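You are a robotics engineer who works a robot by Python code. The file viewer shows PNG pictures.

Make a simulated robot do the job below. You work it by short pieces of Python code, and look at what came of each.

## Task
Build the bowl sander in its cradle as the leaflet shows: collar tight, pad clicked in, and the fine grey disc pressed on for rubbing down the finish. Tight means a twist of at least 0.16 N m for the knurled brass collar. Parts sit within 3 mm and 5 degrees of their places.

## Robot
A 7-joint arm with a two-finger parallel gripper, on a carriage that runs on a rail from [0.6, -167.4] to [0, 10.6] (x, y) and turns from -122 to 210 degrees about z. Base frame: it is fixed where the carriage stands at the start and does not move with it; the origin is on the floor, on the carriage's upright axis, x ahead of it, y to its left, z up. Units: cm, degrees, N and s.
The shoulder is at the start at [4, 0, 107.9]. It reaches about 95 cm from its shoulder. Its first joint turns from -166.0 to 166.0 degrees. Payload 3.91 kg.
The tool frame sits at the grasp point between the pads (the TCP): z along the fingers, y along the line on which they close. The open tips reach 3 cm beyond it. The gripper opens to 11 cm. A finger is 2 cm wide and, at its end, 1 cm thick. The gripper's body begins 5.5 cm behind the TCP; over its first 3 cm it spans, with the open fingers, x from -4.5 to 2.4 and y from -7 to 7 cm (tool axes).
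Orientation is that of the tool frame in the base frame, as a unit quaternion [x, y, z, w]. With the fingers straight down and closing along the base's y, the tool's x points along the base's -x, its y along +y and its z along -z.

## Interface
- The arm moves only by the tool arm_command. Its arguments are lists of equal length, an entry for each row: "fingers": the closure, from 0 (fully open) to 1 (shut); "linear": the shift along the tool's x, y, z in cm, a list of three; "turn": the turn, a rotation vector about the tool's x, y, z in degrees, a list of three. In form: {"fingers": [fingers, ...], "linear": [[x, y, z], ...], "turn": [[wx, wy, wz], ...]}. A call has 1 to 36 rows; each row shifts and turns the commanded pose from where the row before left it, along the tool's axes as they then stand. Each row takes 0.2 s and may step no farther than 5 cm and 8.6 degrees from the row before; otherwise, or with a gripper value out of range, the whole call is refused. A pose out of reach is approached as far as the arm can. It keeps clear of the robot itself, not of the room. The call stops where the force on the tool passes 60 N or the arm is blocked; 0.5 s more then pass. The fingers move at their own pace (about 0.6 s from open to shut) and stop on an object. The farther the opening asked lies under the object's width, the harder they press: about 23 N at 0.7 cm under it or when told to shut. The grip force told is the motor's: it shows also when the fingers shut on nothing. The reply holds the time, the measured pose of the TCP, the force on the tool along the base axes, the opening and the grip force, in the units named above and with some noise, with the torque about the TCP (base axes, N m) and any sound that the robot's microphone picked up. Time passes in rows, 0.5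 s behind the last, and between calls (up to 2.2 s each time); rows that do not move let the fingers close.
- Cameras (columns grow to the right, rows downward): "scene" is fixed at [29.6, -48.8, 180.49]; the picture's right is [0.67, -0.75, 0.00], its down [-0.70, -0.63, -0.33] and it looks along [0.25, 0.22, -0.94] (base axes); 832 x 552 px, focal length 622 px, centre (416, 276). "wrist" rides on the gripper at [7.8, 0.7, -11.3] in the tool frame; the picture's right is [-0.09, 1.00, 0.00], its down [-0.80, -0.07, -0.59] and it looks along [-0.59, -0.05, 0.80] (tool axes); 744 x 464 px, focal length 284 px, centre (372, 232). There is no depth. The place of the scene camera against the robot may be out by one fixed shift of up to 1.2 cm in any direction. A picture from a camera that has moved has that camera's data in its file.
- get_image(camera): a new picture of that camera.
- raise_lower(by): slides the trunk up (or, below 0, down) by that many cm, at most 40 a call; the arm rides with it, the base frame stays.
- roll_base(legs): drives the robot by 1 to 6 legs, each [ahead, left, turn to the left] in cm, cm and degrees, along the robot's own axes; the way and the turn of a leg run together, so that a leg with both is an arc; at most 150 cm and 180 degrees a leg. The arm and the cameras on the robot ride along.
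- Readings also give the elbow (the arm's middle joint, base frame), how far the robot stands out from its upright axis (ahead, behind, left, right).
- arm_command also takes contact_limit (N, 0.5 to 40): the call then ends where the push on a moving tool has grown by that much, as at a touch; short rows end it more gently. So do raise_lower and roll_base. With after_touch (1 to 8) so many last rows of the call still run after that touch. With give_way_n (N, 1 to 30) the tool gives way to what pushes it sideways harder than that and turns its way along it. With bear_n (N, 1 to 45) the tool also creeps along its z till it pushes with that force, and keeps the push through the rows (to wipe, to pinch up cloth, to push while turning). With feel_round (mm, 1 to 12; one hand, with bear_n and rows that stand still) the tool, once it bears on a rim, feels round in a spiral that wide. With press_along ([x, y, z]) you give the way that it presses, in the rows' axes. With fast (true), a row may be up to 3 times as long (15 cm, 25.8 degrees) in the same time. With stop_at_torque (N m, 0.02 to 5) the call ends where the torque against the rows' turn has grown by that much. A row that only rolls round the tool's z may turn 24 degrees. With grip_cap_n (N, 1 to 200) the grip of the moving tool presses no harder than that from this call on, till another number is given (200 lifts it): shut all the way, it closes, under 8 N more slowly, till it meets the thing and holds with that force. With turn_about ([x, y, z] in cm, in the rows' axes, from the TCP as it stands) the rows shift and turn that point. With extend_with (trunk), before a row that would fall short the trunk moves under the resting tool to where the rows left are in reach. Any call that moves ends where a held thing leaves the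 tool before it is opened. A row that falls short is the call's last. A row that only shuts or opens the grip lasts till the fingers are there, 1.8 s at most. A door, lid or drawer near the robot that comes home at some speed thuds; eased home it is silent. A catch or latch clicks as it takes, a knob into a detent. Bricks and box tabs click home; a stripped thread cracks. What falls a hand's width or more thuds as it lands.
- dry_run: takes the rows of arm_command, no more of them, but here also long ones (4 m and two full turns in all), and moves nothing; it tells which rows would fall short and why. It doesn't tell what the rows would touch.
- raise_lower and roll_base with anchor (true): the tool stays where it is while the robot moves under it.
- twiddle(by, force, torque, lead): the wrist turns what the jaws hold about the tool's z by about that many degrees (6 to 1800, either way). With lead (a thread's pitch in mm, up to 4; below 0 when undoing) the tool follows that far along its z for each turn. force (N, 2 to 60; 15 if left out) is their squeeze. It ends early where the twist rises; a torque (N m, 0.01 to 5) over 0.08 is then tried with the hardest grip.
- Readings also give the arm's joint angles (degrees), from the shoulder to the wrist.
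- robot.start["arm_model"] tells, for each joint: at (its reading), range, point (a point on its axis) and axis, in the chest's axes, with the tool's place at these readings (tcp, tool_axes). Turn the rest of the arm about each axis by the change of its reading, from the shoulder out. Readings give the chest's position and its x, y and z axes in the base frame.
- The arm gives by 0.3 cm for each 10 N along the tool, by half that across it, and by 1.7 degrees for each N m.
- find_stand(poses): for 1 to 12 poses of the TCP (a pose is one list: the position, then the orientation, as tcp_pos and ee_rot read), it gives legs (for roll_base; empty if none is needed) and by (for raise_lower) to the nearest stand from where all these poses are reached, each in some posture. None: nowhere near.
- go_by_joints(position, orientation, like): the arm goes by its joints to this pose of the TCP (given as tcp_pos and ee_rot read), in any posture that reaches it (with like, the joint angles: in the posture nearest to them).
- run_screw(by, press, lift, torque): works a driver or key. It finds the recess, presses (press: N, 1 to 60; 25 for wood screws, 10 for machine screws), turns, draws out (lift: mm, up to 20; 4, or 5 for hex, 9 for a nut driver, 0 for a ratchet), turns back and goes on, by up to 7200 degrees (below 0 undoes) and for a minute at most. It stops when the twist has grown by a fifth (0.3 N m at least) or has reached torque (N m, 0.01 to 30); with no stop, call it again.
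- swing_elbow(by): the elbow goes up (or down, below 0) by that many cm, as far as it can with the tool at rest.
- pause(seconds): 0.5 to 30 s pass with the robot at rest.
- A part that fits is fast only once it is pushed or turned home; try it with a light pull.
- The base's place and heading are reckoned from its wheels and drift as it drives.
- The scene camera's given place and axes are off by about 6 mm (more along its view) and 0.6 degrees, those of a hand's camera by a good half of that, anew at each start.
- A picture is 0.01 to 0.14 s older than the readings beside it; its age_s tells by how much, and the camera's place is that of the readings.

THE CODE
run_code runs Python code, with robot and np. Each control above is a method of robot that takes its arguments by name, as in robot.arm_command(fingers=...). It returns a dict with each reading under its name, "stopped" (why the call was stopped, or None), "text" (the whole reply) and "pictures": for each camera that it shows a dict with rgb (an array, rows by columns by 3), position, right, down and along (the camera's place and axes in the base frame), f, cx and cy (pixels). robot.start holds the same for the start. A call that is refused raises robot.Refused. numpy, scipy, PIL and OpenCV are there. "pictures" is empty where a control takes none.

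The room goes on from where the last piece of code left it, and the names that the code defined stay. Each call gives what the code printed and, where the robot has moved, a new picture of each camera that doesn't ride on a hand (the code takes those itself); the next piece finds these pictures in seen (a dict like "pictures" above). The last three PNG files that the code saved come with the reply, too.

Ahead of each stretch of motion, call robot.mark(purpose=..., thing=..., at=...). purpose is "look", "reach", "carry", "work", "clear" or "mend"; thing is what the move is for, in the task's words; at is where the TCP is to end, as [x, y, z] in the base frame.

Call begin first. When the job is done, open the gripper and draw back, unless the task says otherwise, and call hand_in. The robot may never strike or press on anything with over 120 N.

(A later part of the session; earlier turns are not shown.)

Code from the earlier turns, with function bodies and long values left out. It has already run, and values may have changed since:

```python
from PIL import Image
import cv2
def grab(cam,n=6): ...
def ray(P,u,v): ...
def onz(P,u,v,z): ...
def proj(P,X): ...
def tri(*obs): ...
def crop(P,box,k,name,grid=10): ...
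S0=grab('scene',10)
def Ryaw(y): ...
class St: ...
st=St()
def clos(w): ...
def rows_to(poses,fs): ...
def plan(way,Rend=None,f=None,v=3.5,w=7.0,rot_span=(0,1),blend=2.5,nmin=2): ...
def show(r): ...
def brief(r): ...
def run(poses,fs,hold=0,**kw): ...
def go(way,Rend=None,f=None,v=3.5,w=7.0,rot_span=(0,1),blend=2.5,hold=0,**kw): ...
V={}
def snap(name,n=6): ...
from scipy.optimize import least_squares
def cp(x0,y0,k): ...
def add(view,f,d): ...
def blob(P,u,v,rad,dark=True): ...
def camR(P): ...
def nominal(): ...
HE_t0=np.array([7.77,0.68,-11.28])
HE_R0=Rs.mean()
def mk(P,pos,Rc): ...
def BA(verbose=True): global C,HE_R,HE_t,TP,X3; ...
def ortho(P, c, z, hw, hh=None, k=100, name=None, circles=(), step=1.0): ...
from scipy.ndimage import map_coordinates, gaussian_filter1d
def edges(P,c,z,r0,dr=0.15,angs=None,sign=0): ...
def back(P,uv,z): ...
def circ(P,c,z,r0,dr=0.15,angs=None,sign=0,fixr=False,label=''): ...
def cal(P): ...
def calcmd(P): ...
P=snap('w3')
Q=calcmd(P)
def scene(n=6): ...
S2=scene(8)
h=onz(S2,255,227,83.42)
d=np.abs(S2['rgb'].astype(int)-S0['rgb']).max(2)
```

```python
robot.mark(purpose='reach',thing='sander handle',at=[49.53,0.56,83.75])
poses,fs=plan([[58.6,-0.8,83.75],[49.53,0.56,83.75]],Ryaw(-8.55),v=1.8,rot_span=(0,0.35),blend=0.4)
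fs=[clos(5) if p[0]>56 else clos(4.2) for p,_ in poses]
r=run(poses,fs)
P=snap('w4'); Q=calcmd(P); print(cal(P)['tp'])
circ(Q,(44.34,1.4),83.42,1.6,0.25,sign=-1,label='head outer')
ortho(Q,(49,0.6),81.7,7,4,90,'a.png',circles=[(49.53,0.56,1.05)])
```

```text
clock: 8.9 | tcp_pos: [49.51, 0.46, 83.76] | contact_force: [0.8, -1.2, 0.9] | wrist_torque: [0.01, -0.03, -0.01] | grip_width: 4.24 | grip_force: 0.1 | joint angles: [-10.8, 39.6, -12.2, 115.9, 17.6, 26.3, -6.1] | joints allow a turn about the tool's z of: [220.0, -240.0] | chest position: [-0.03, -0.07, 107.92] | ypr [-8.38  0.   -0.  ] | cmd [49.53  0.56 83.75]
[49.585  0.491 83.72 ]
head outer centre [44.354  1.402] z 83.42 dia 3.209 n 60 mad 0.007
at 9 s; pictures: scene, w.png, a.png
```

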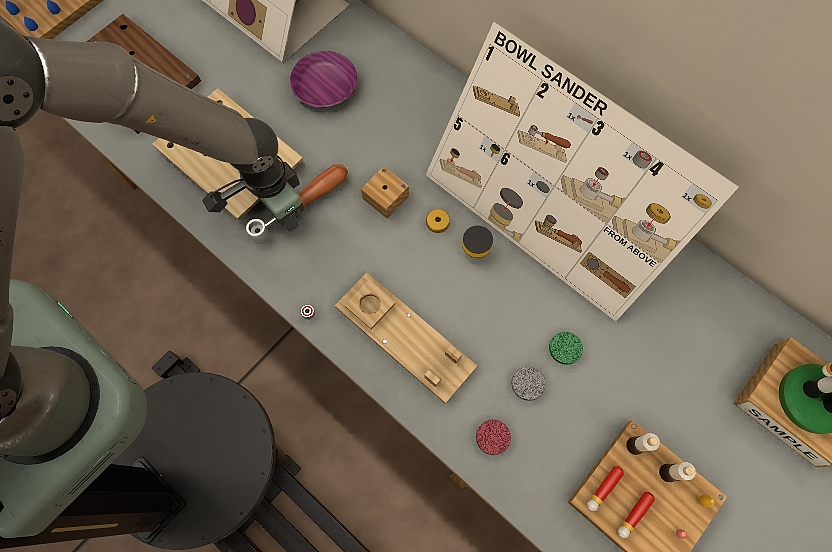

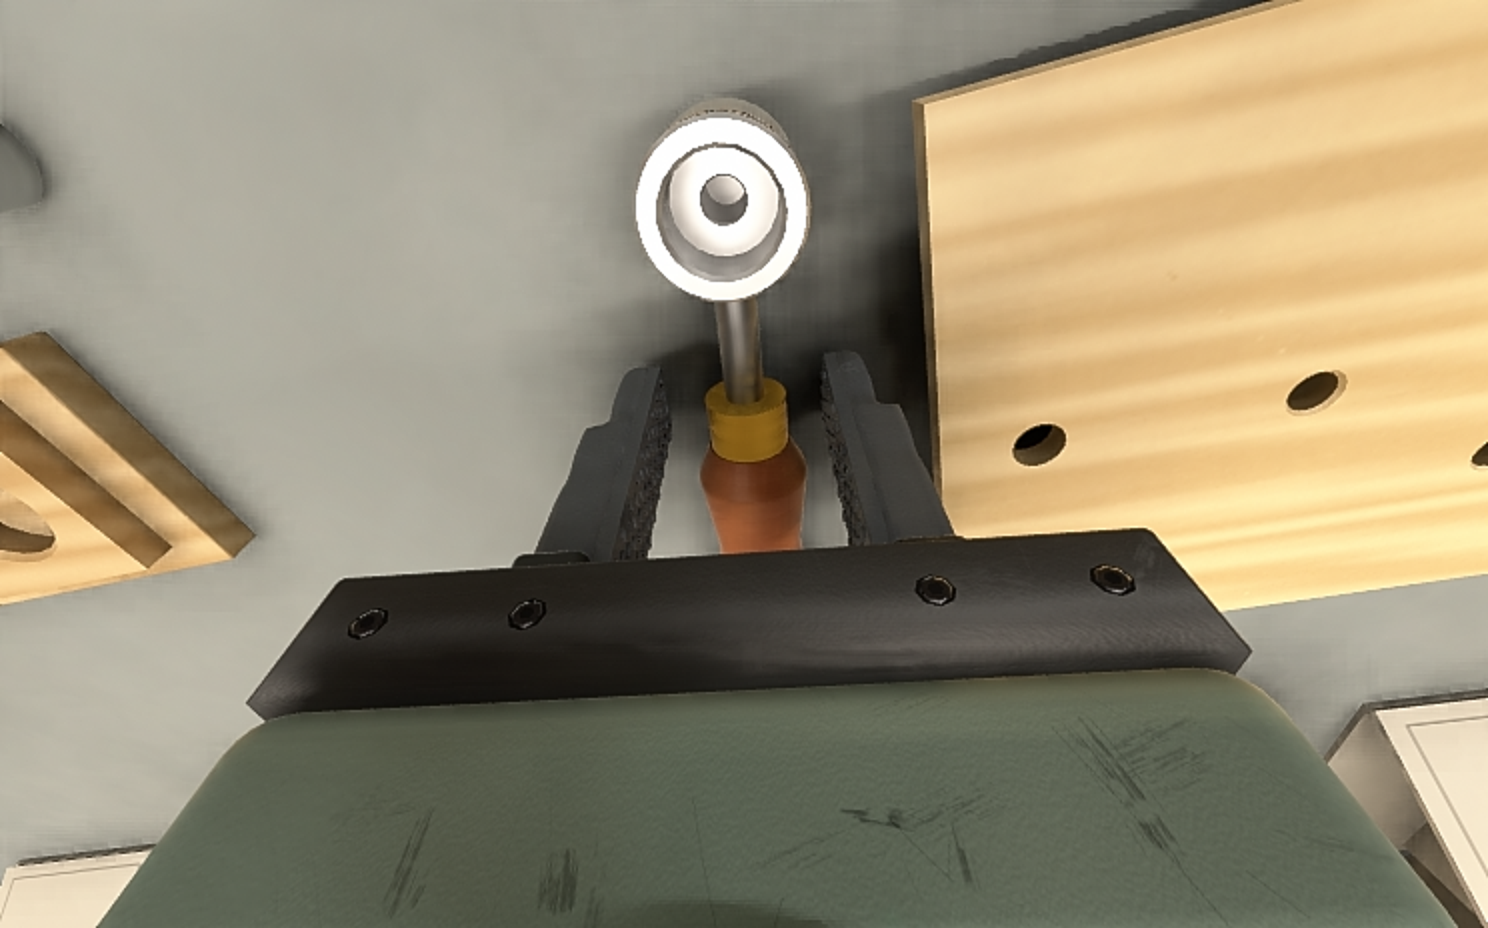

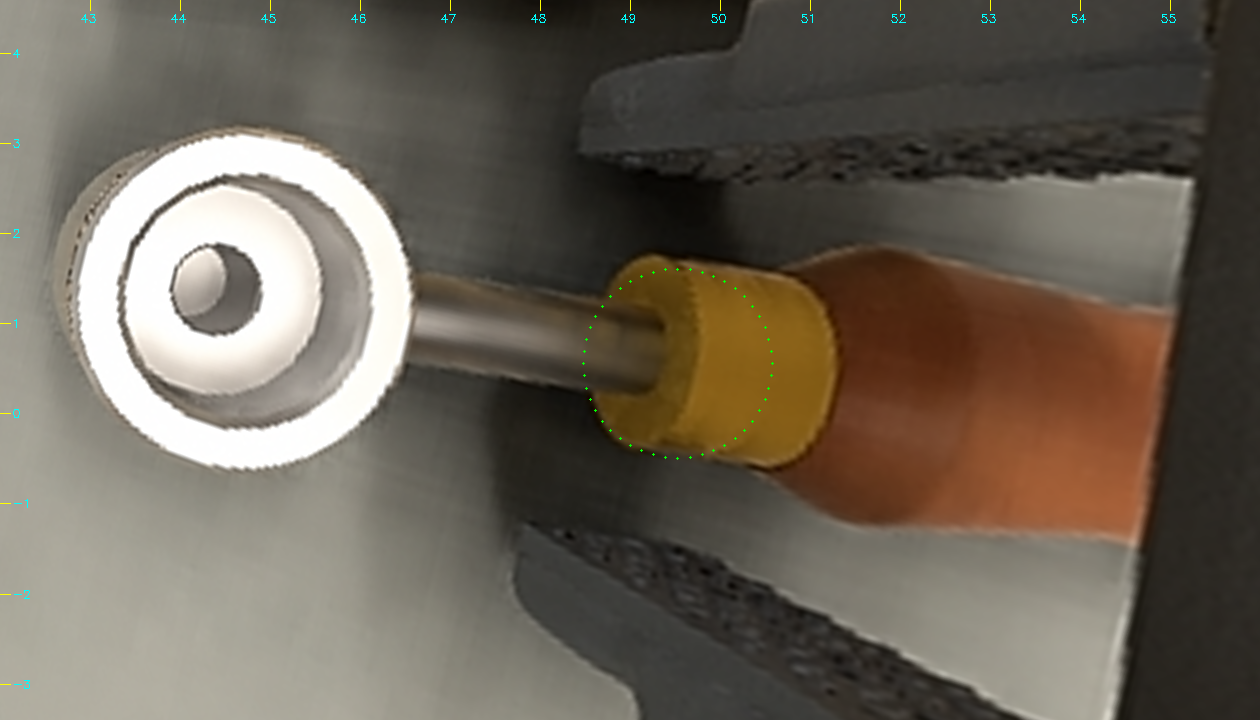

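```python
def grip(f,n=1,**kw): return run([(st.p.copy(),st.R)]*n,[f]*n,**kw)
r=grip(1.0,2)
P=snap('w5'); Q=calcmd(P)
x=circ(Q,(44.34,1.4),83.42,1.6,0.25,sign=-1,label='head outer')
print(st.R.inv().apply(np.r_[x[:2],83.42]-st.p))
for v in ('w4','w5'): circ(calcmd(V[v]),(44.34,1.4),82.1,0.5,0.2,sign=1,label=v+' hole')
```

```text
clock: 9.6 | tcp_pos: [49.51, 0.49, 83.76] | contact_force: [-1.0, 0.7, 0.0] | mean force: [-0.34, 0.11, -0.16] | wrist_torque: [0.06, 0.04, 0.04] | grip_width: 2.02 | grip_force: 22.7 | joint angles: [-10.7, 39.5, -12.1, 115.9, 17.6, 26.3, -6.2] | joints allow a turn about the tool's z of: [220.0, -240.0] | chest position: [-0.03, -0.07, 107.92] | ypr [-8.38  0.   -0.  ] | cmd [49.53  0.56 83.75]
head outer centre [44.442  1.346] z 83.42 dia 3.212 n 60 mad 0.006
[5.149 0.021 0.33 ]
w4 hole centre [44.324  1.415] z 82.10 dia 0.998 n 60 mad 0.006
w5 hole centre [44.408  1.355] z 82.10 dia 1.001 n 60 mad 0.006
at 10 s; pictures: scene, w.png
```

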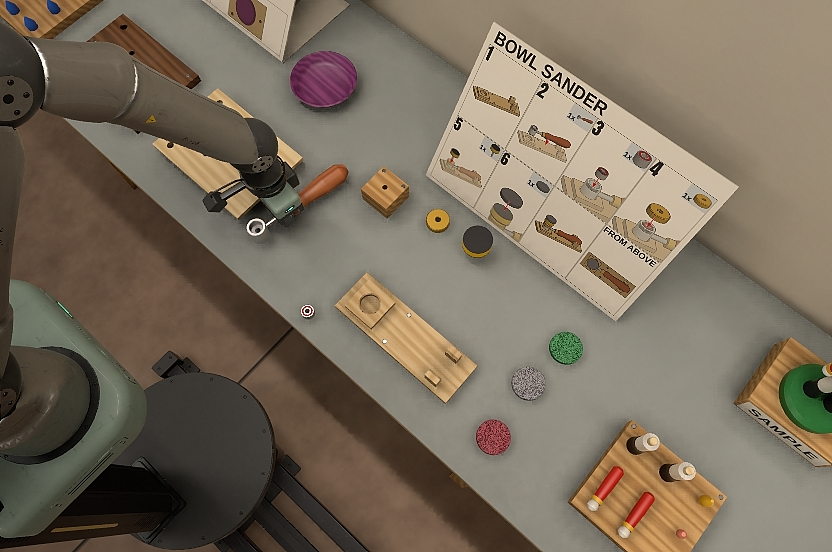

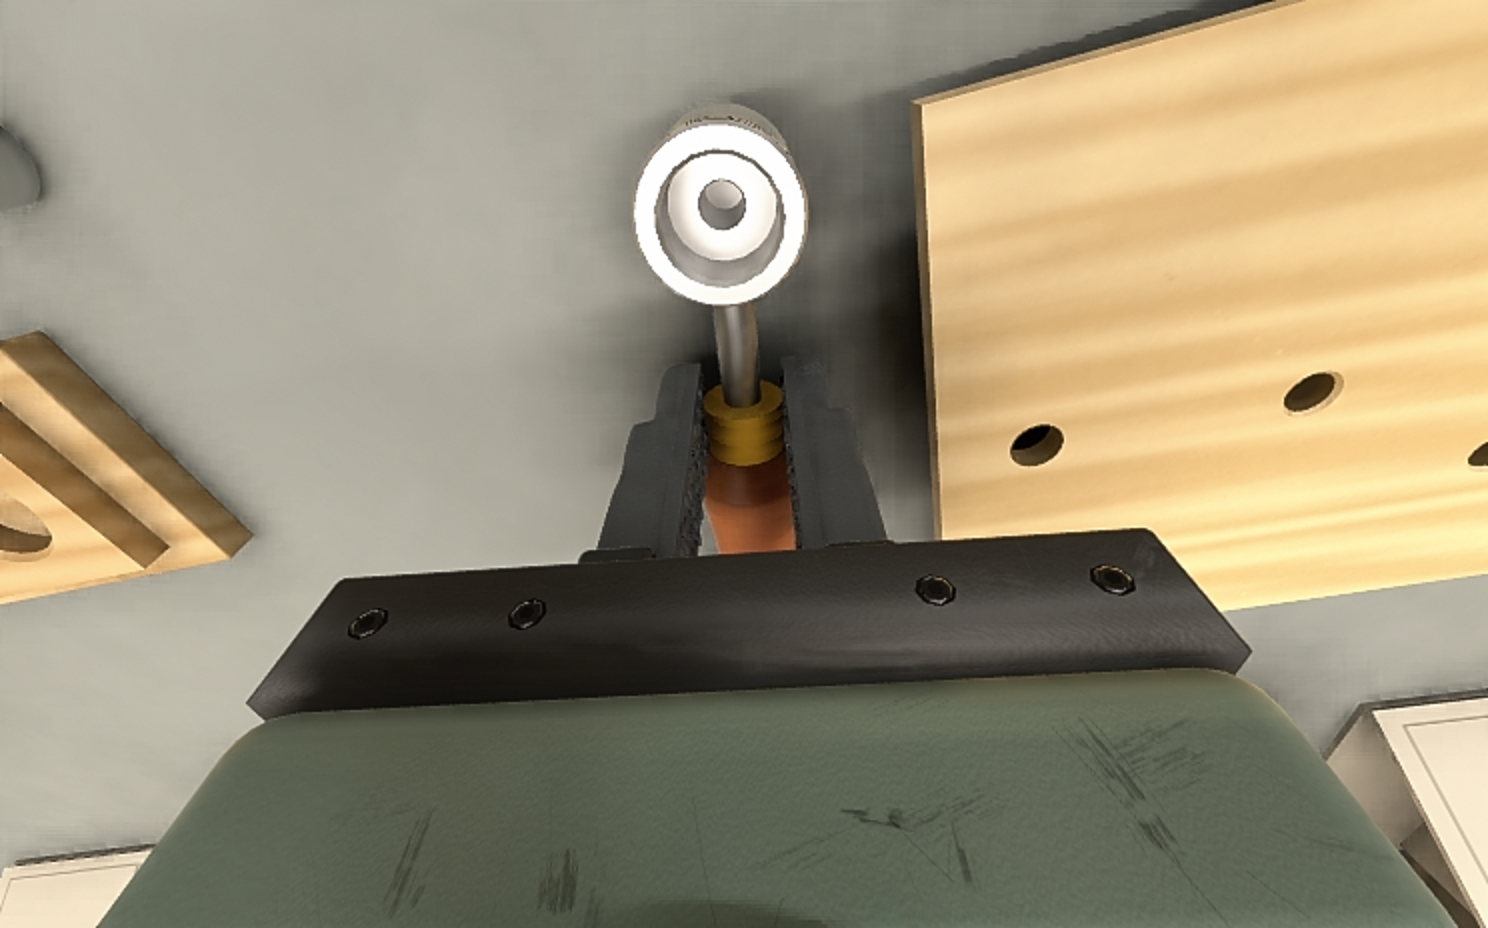

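```python
robot.mark(purpose='carry',thing='sander handle to the cradle',at=[47.54,-27.52,84.97])
r=go([[49.53,0.56,91.0],[47.54,-27.52,91.0],[47.54,-27.52,88.3]],Ryaw(-90),v=3.0,rot_span=(0.15,0.92),blend=2.0,hold=2)
P=snap('w6'); Q=calcmd(P); print(cal(P)['tp'])
x=circ(Q,(47.56,-22.37),88.3-0.33,1.6,0.25,sign=-1,label='head outer')
circ(Q,(47.56,-22.37),88.3-1.65,0.5,0.2,sign=1,label=' hole')
ortho(Q,(47.56,-24),82.08,6,7,90,'a.png',circles=[(47.56,-22.37,1.9),(44.56,-19.37,.05),(50.56,-19.37,.05),(44.56,-25.37,.05),(50.56,-25.37,.05)])
```

```text
clock: 14.3 | tcp_pos: [47.64, -27.49, 88.22] | contact_force: [0.2, 0.3, -2.1] | mean force: [0.35, -0.01, -2.13] | wrist_torque: [0.09, 0.01, -0.04] | grip_width: 2.02 | grip_force: 23.1 | joint angles: [6.9, 43.7, -33.7, 104.3, 34.7, 42.3, 30.4] | joints allow a turn about the tool's z of: [160.0, -280.0] | chest position: [0.01, 0.05, 107.89] | ypr [-89.84  -0.16  -0.16] | cmd [ 47.54 -27.52  88.3 ]
[ 47.63  -27.403  88.21 ]
head outer centre [ 47.594 -22.369] z 87.97 dia 3.245 n 60 mad 0.016
 hole centre [ 47.569 -22.34 ] z 86.65 dia 1.009 n 57 mad 0.006
at 14 s; pictures: scene, w.png, a.png
```

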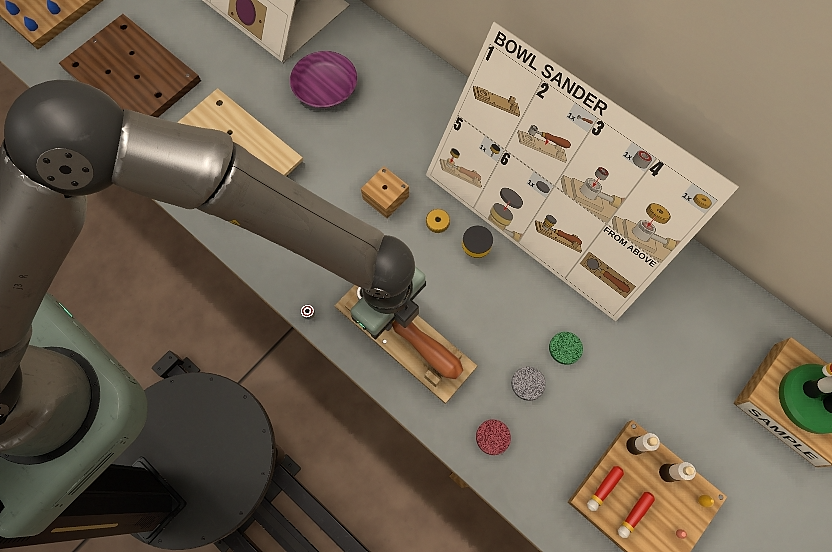

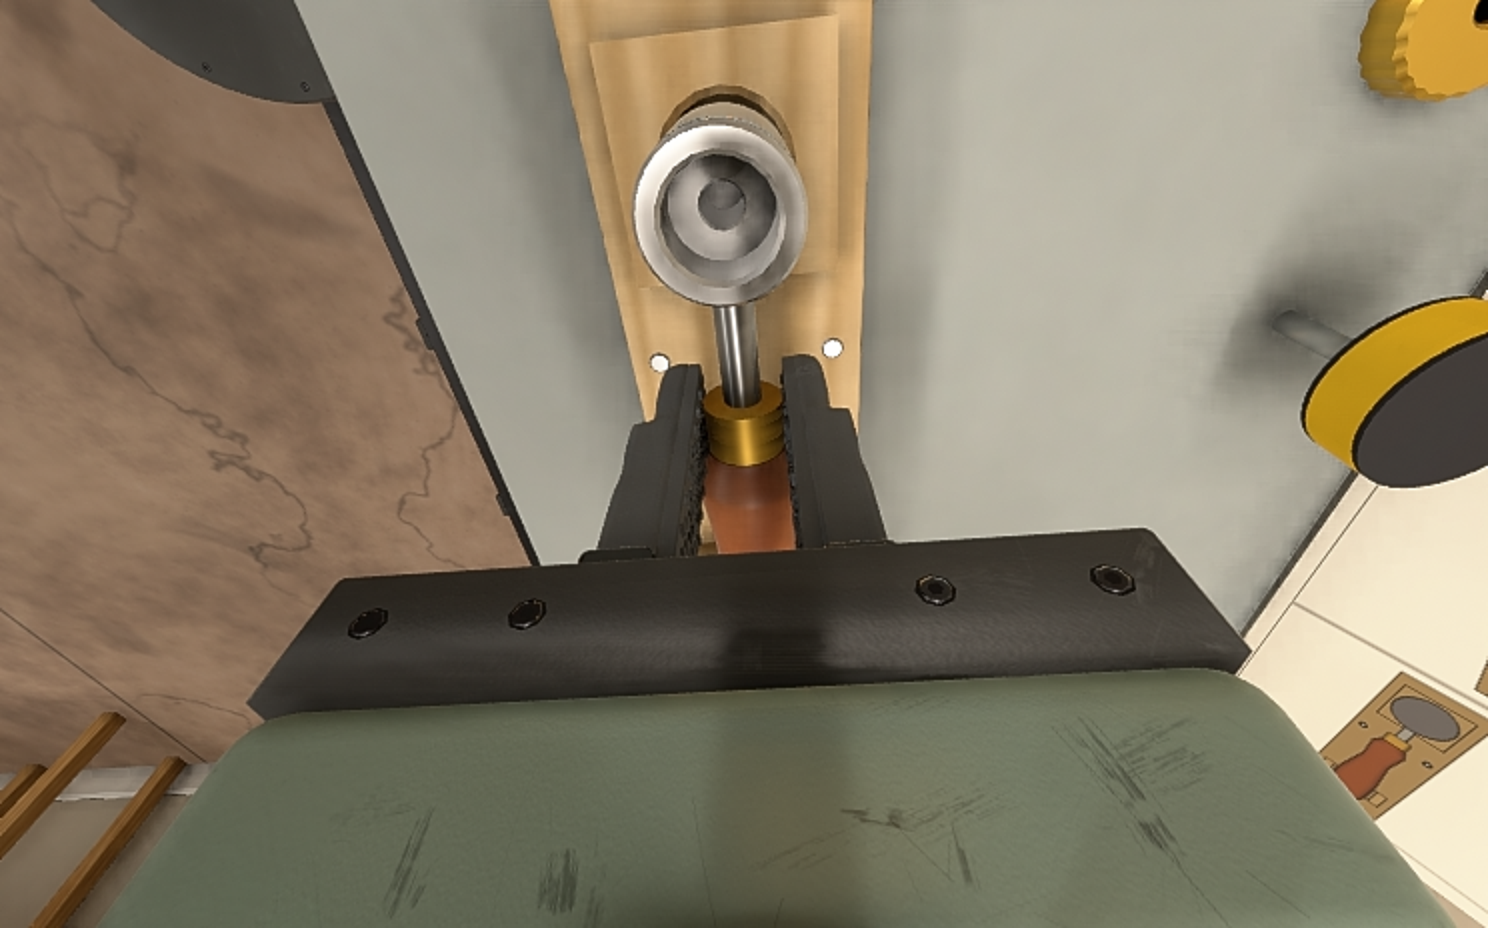

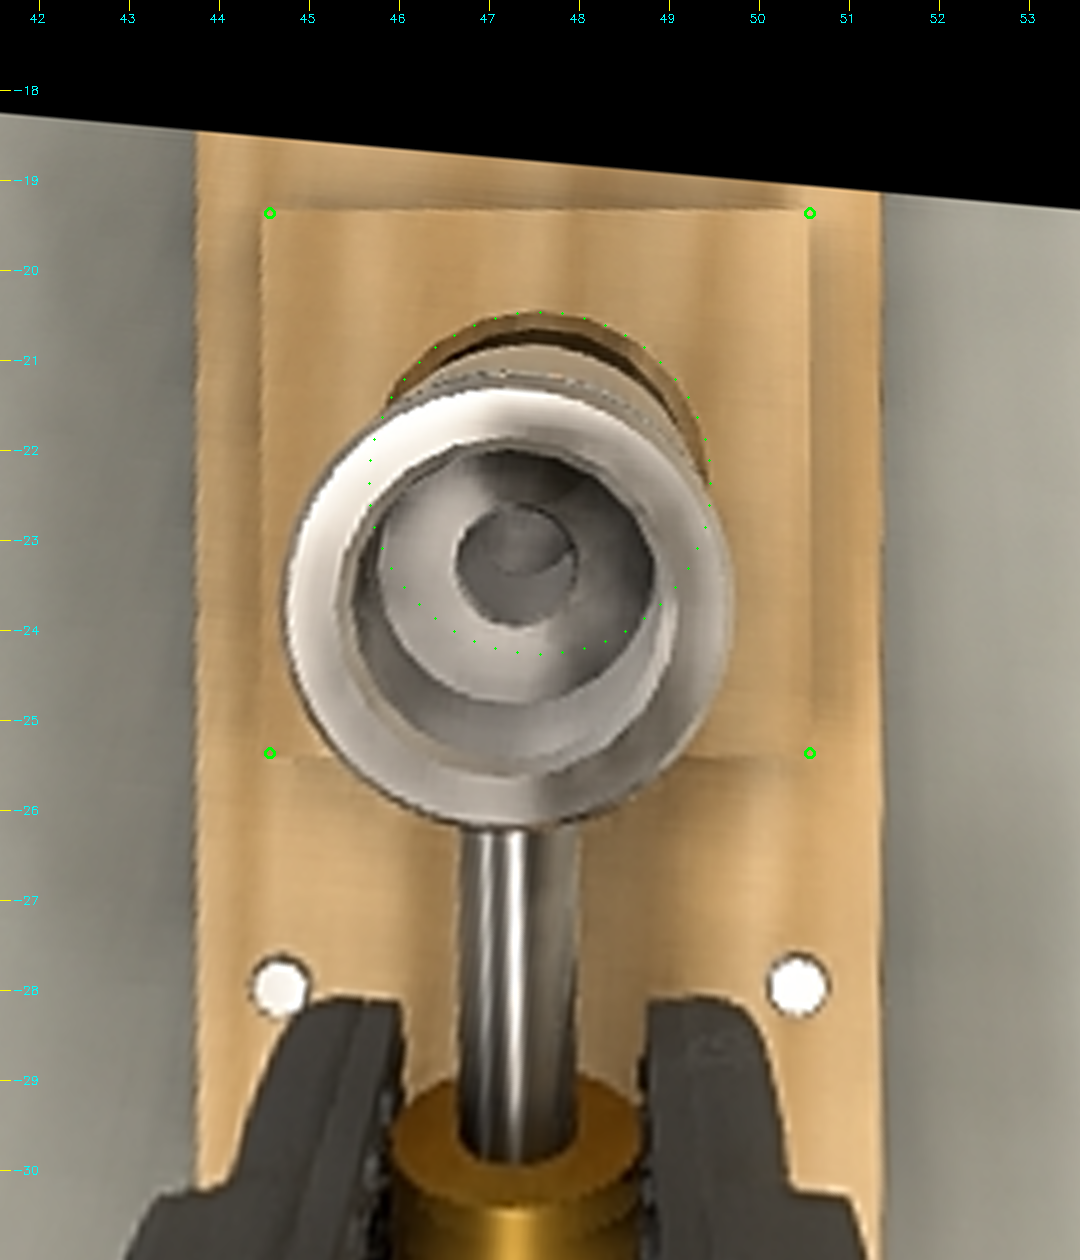

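```python
def down(z,xy=None,steps=None,v=0.5,**kw):
    p0=st.p.copy(); p1=np.r_[p0[:2] if xy is None else xy,z]
    zs=steps if steps is not None else np.linspace(p0[2],z,int(np.ceil(abs(z-p0[2])/v))+1)[1:]
    poses=[(np.r_[p1[:2],zz],st.R) for zz in zs]
    return run(poses,[st.f]*len(poses),**kw)
r=down(84.7,(47.51,-27.52),steps=[87.8,87.3,86.8,86.3,85.9,85.6,85.35,85.15,85.0,84.9,84.8,84.7],contact_limit=5)
P=snap('w7'); Q=cal(P); print(Q['tp'])
x=circ(Q,(47.56,-22.37),84.64,1.6,0.25,sign=-1,label='head outer')
```

```text
clock: 17.0 | tcp_pos: [47.52, -27.4, 85.0] | contact_force: [0.3, 0.5, 3.1] | wrist_torque: [0.09, 0.03, 0.03] | grip_width: 2.02 | grip_force: 22.6 | joint angles: [8.7, 47.0, -31.0, 104.3, 36.8, 38.8, 28.6] | joints allow a turn about the tool's z of: [160.0, -280.0] | chest position: [0.0, 0.06, 107.9] | ypr [-89.84  -0.24  -0.24] | cmd [ 47.51 -27.52  84.7 ]
[ 47.614 -27.369  84.918]
head outer centre [ 47.662 -22.225] z 84.64 dia 3.238 n 60 mad 0.016
at 17 s; pictures: scene, w.png
```

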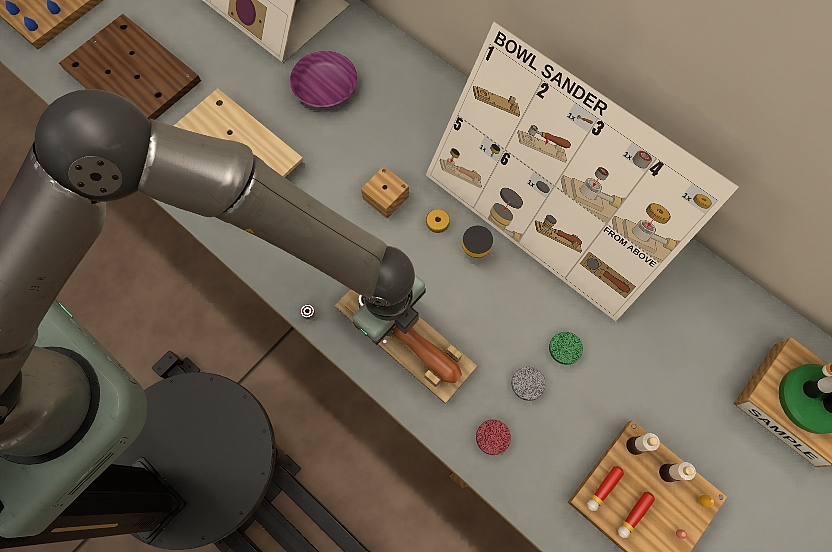

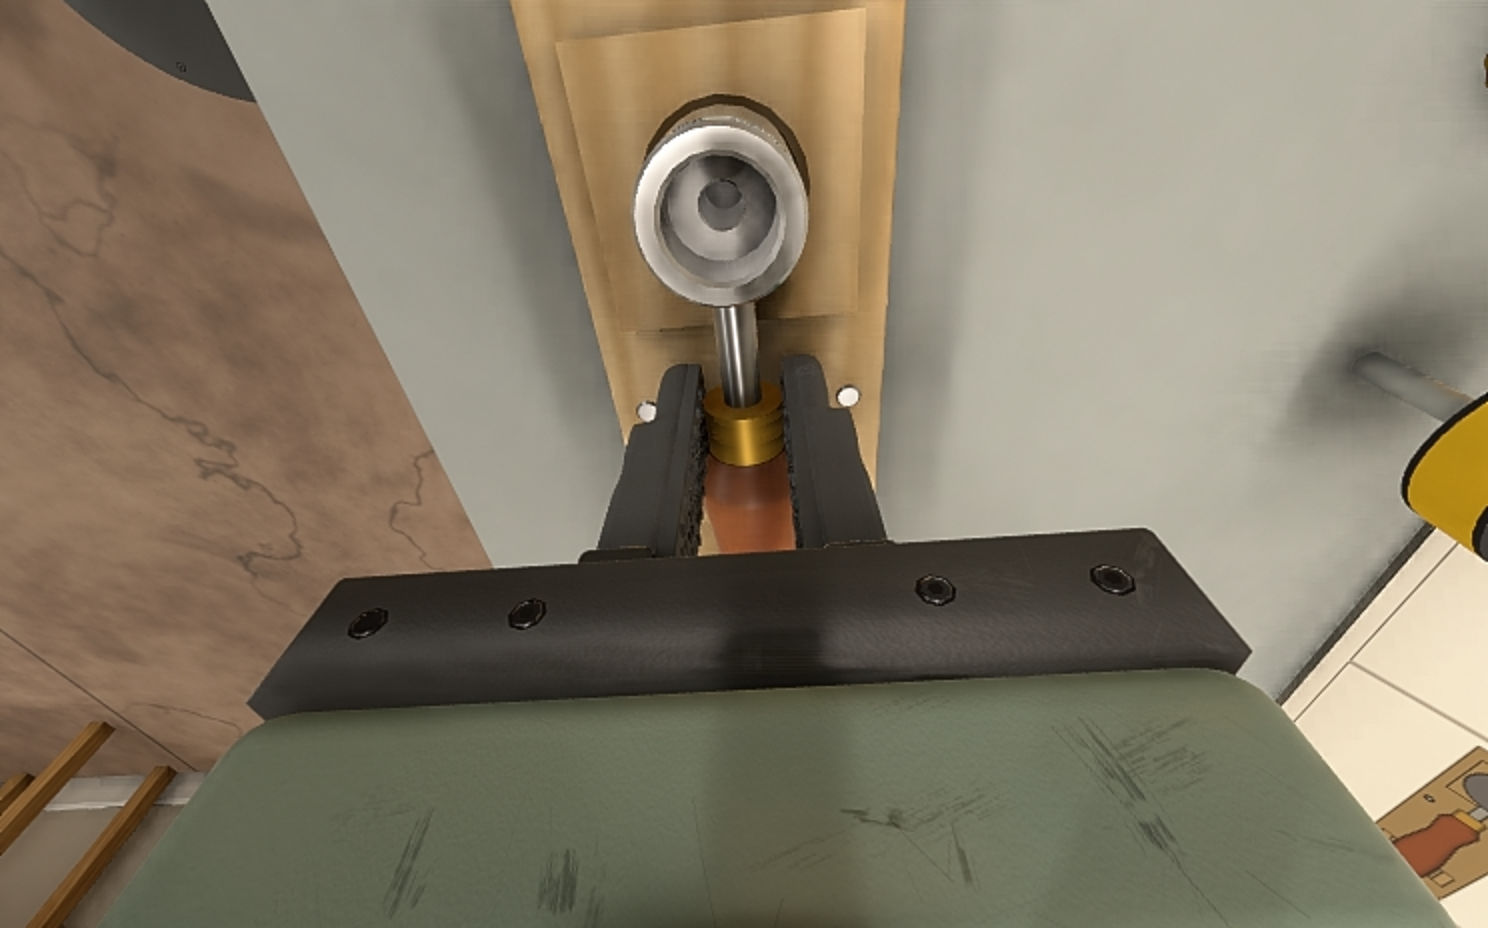

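```python
robot.mark(purpose='clear',thing='sander handle',at=[47.5,-27.5,90])
r=grip(clos(4.2),1)
P=snap('w8')
robot.mark(purpose='reach',thing='bearing',at=[39.85,-15.16,83.72])
r=go([[47.51,-27.52,90.5],[39.85,-15.16,90.5],[39.85,-15.16,86.5]],v=3.0,blend=2.0)
P=snap('w9'); Q=calcmd(P); print(cal(P)['tp'])
x=circ(Q,(39.85,-15.16),81.35,1.1,0.2,label='bearing outer')
x=circ(Q,(39.85,-15.16),81.35,0.42,0.15,label='bearing inner')
ortho(Q,(39.85,-15.16),81.35,3,3,150,'a.png',circles=[(39.85,-15.16,1.1)])
```

```text
clock: 18.0 | tcp_pos: [47.53, -27.39, 85.02] | contact_force: [-0.2, -0.3, 0.0] | mean force: [0.26, 0.01, -0.55] | wrist_torque: [-0.03, 0.01, 0.02] | grip_width: 4.23 | grip_force: 0.0 | joint angles: [8.7, 46.9, -31.0, 104.3, 36.8, 38.9, 28.7] | joints allow a turn about the tool's z of: [160.0, -280.0] | chest position: [0.0, 0.05, 107.89] | ypr [-89.84  -0.24  -0.24] | cmd [ 47.51 -27.52  84.7 ]
clock: 20.5 | tcp_pos: [39.81, -15.14, 86.31] | contact_force: [-0.6, 0.5, -0.5] | wrist_torque: [-0.01, -0.01, -0.02] | grip_width: 4.23 | grip_force: 0.0 | joint angles: [-2.9, 33.5, -29.6, 128.7, 37.9, 26.4, 32.5] | joints allow a turn about the tool's z of: [170.0, -300.0] | chest position: [0.01, 0.05, 107.89] | ypr [-89.76  -0.08   0.08] | cmd [ 39.85 -15.16  86.5 ]
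[ 39.856 -15.073  86.31 ]
bearing outer centre [ 39.857 -15.266] z 81.35 dia 1.850 n 60 mad 0.008
bearing inner centre [ 39.86  -15.262] z 81.35 dia 0.826 n 60 mad 0.006
at 21 s; pictures: scene, w.png, a.png
```

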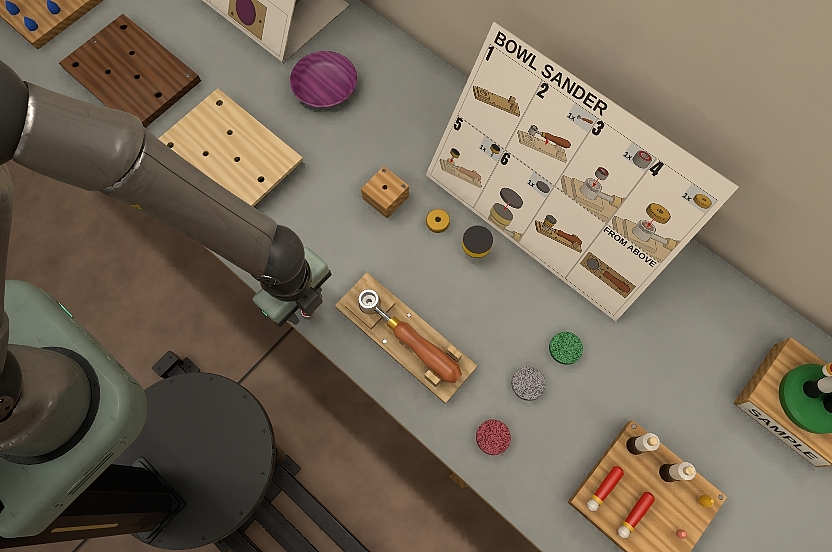

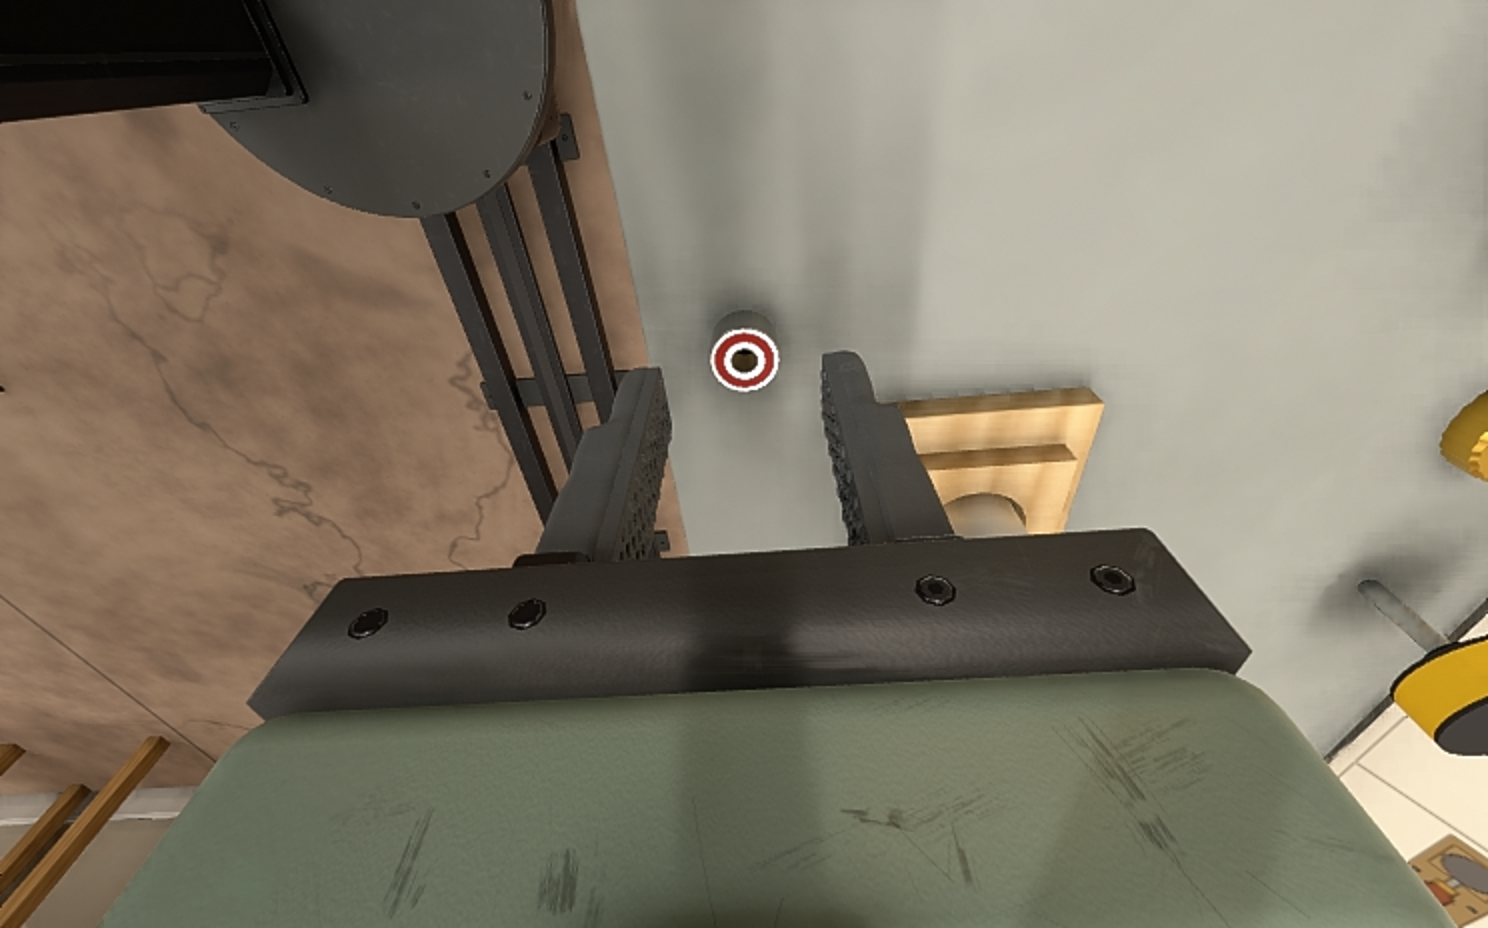

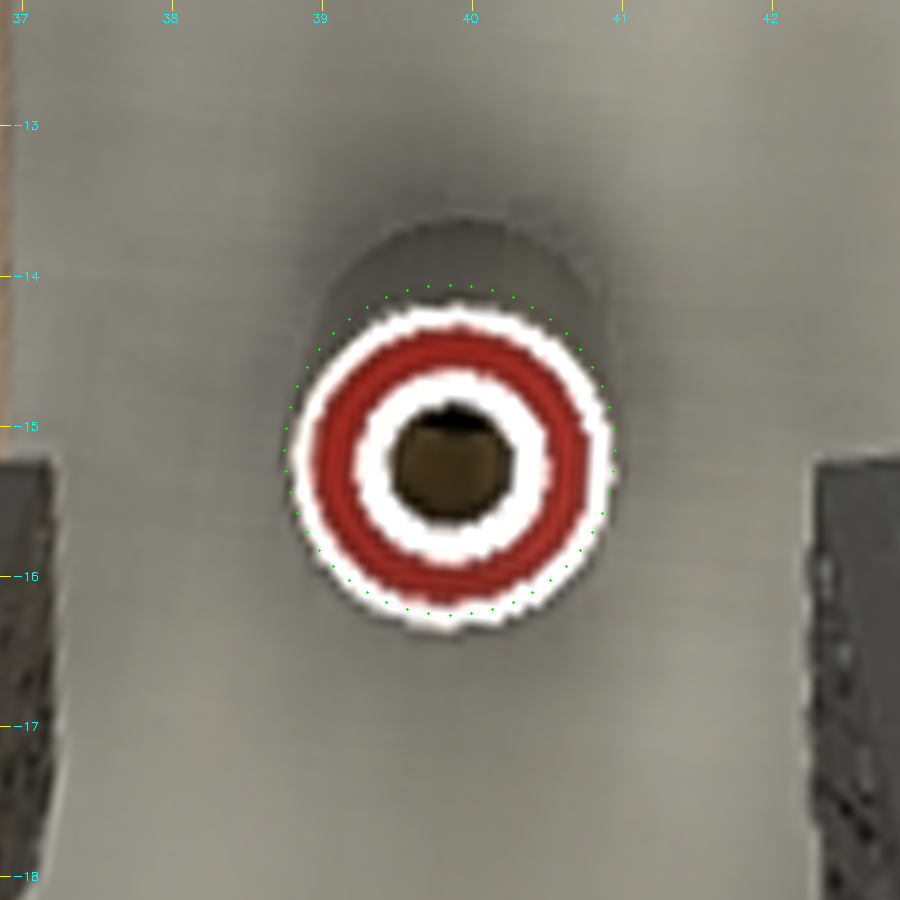

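```python
crop(V['w8'],(260,0,460,220),6,'a.png')
crop(V['w9'],(340,140,570,280),6,'b.png')
crop(V['w6'],(260,0,460,220),6,'c.png')
S3=scene(8)
circ(S3,(47.56,-22.37),84.64,1.6,0.3,sign=-1,label='head outer scene')
for v in ('w7','w8'): print(v,V[v]['position'])
```

```text
head outer scene centre [ 47.536 -22.282] z 84.64 dia 3.158 n 60 mad 0.018
w7 [ 48.33 -19.51  96.08]
w8 [ 48.34 -19.51  96.1 ]
at 21 s; pictures: a.png, b.png, c.png
```

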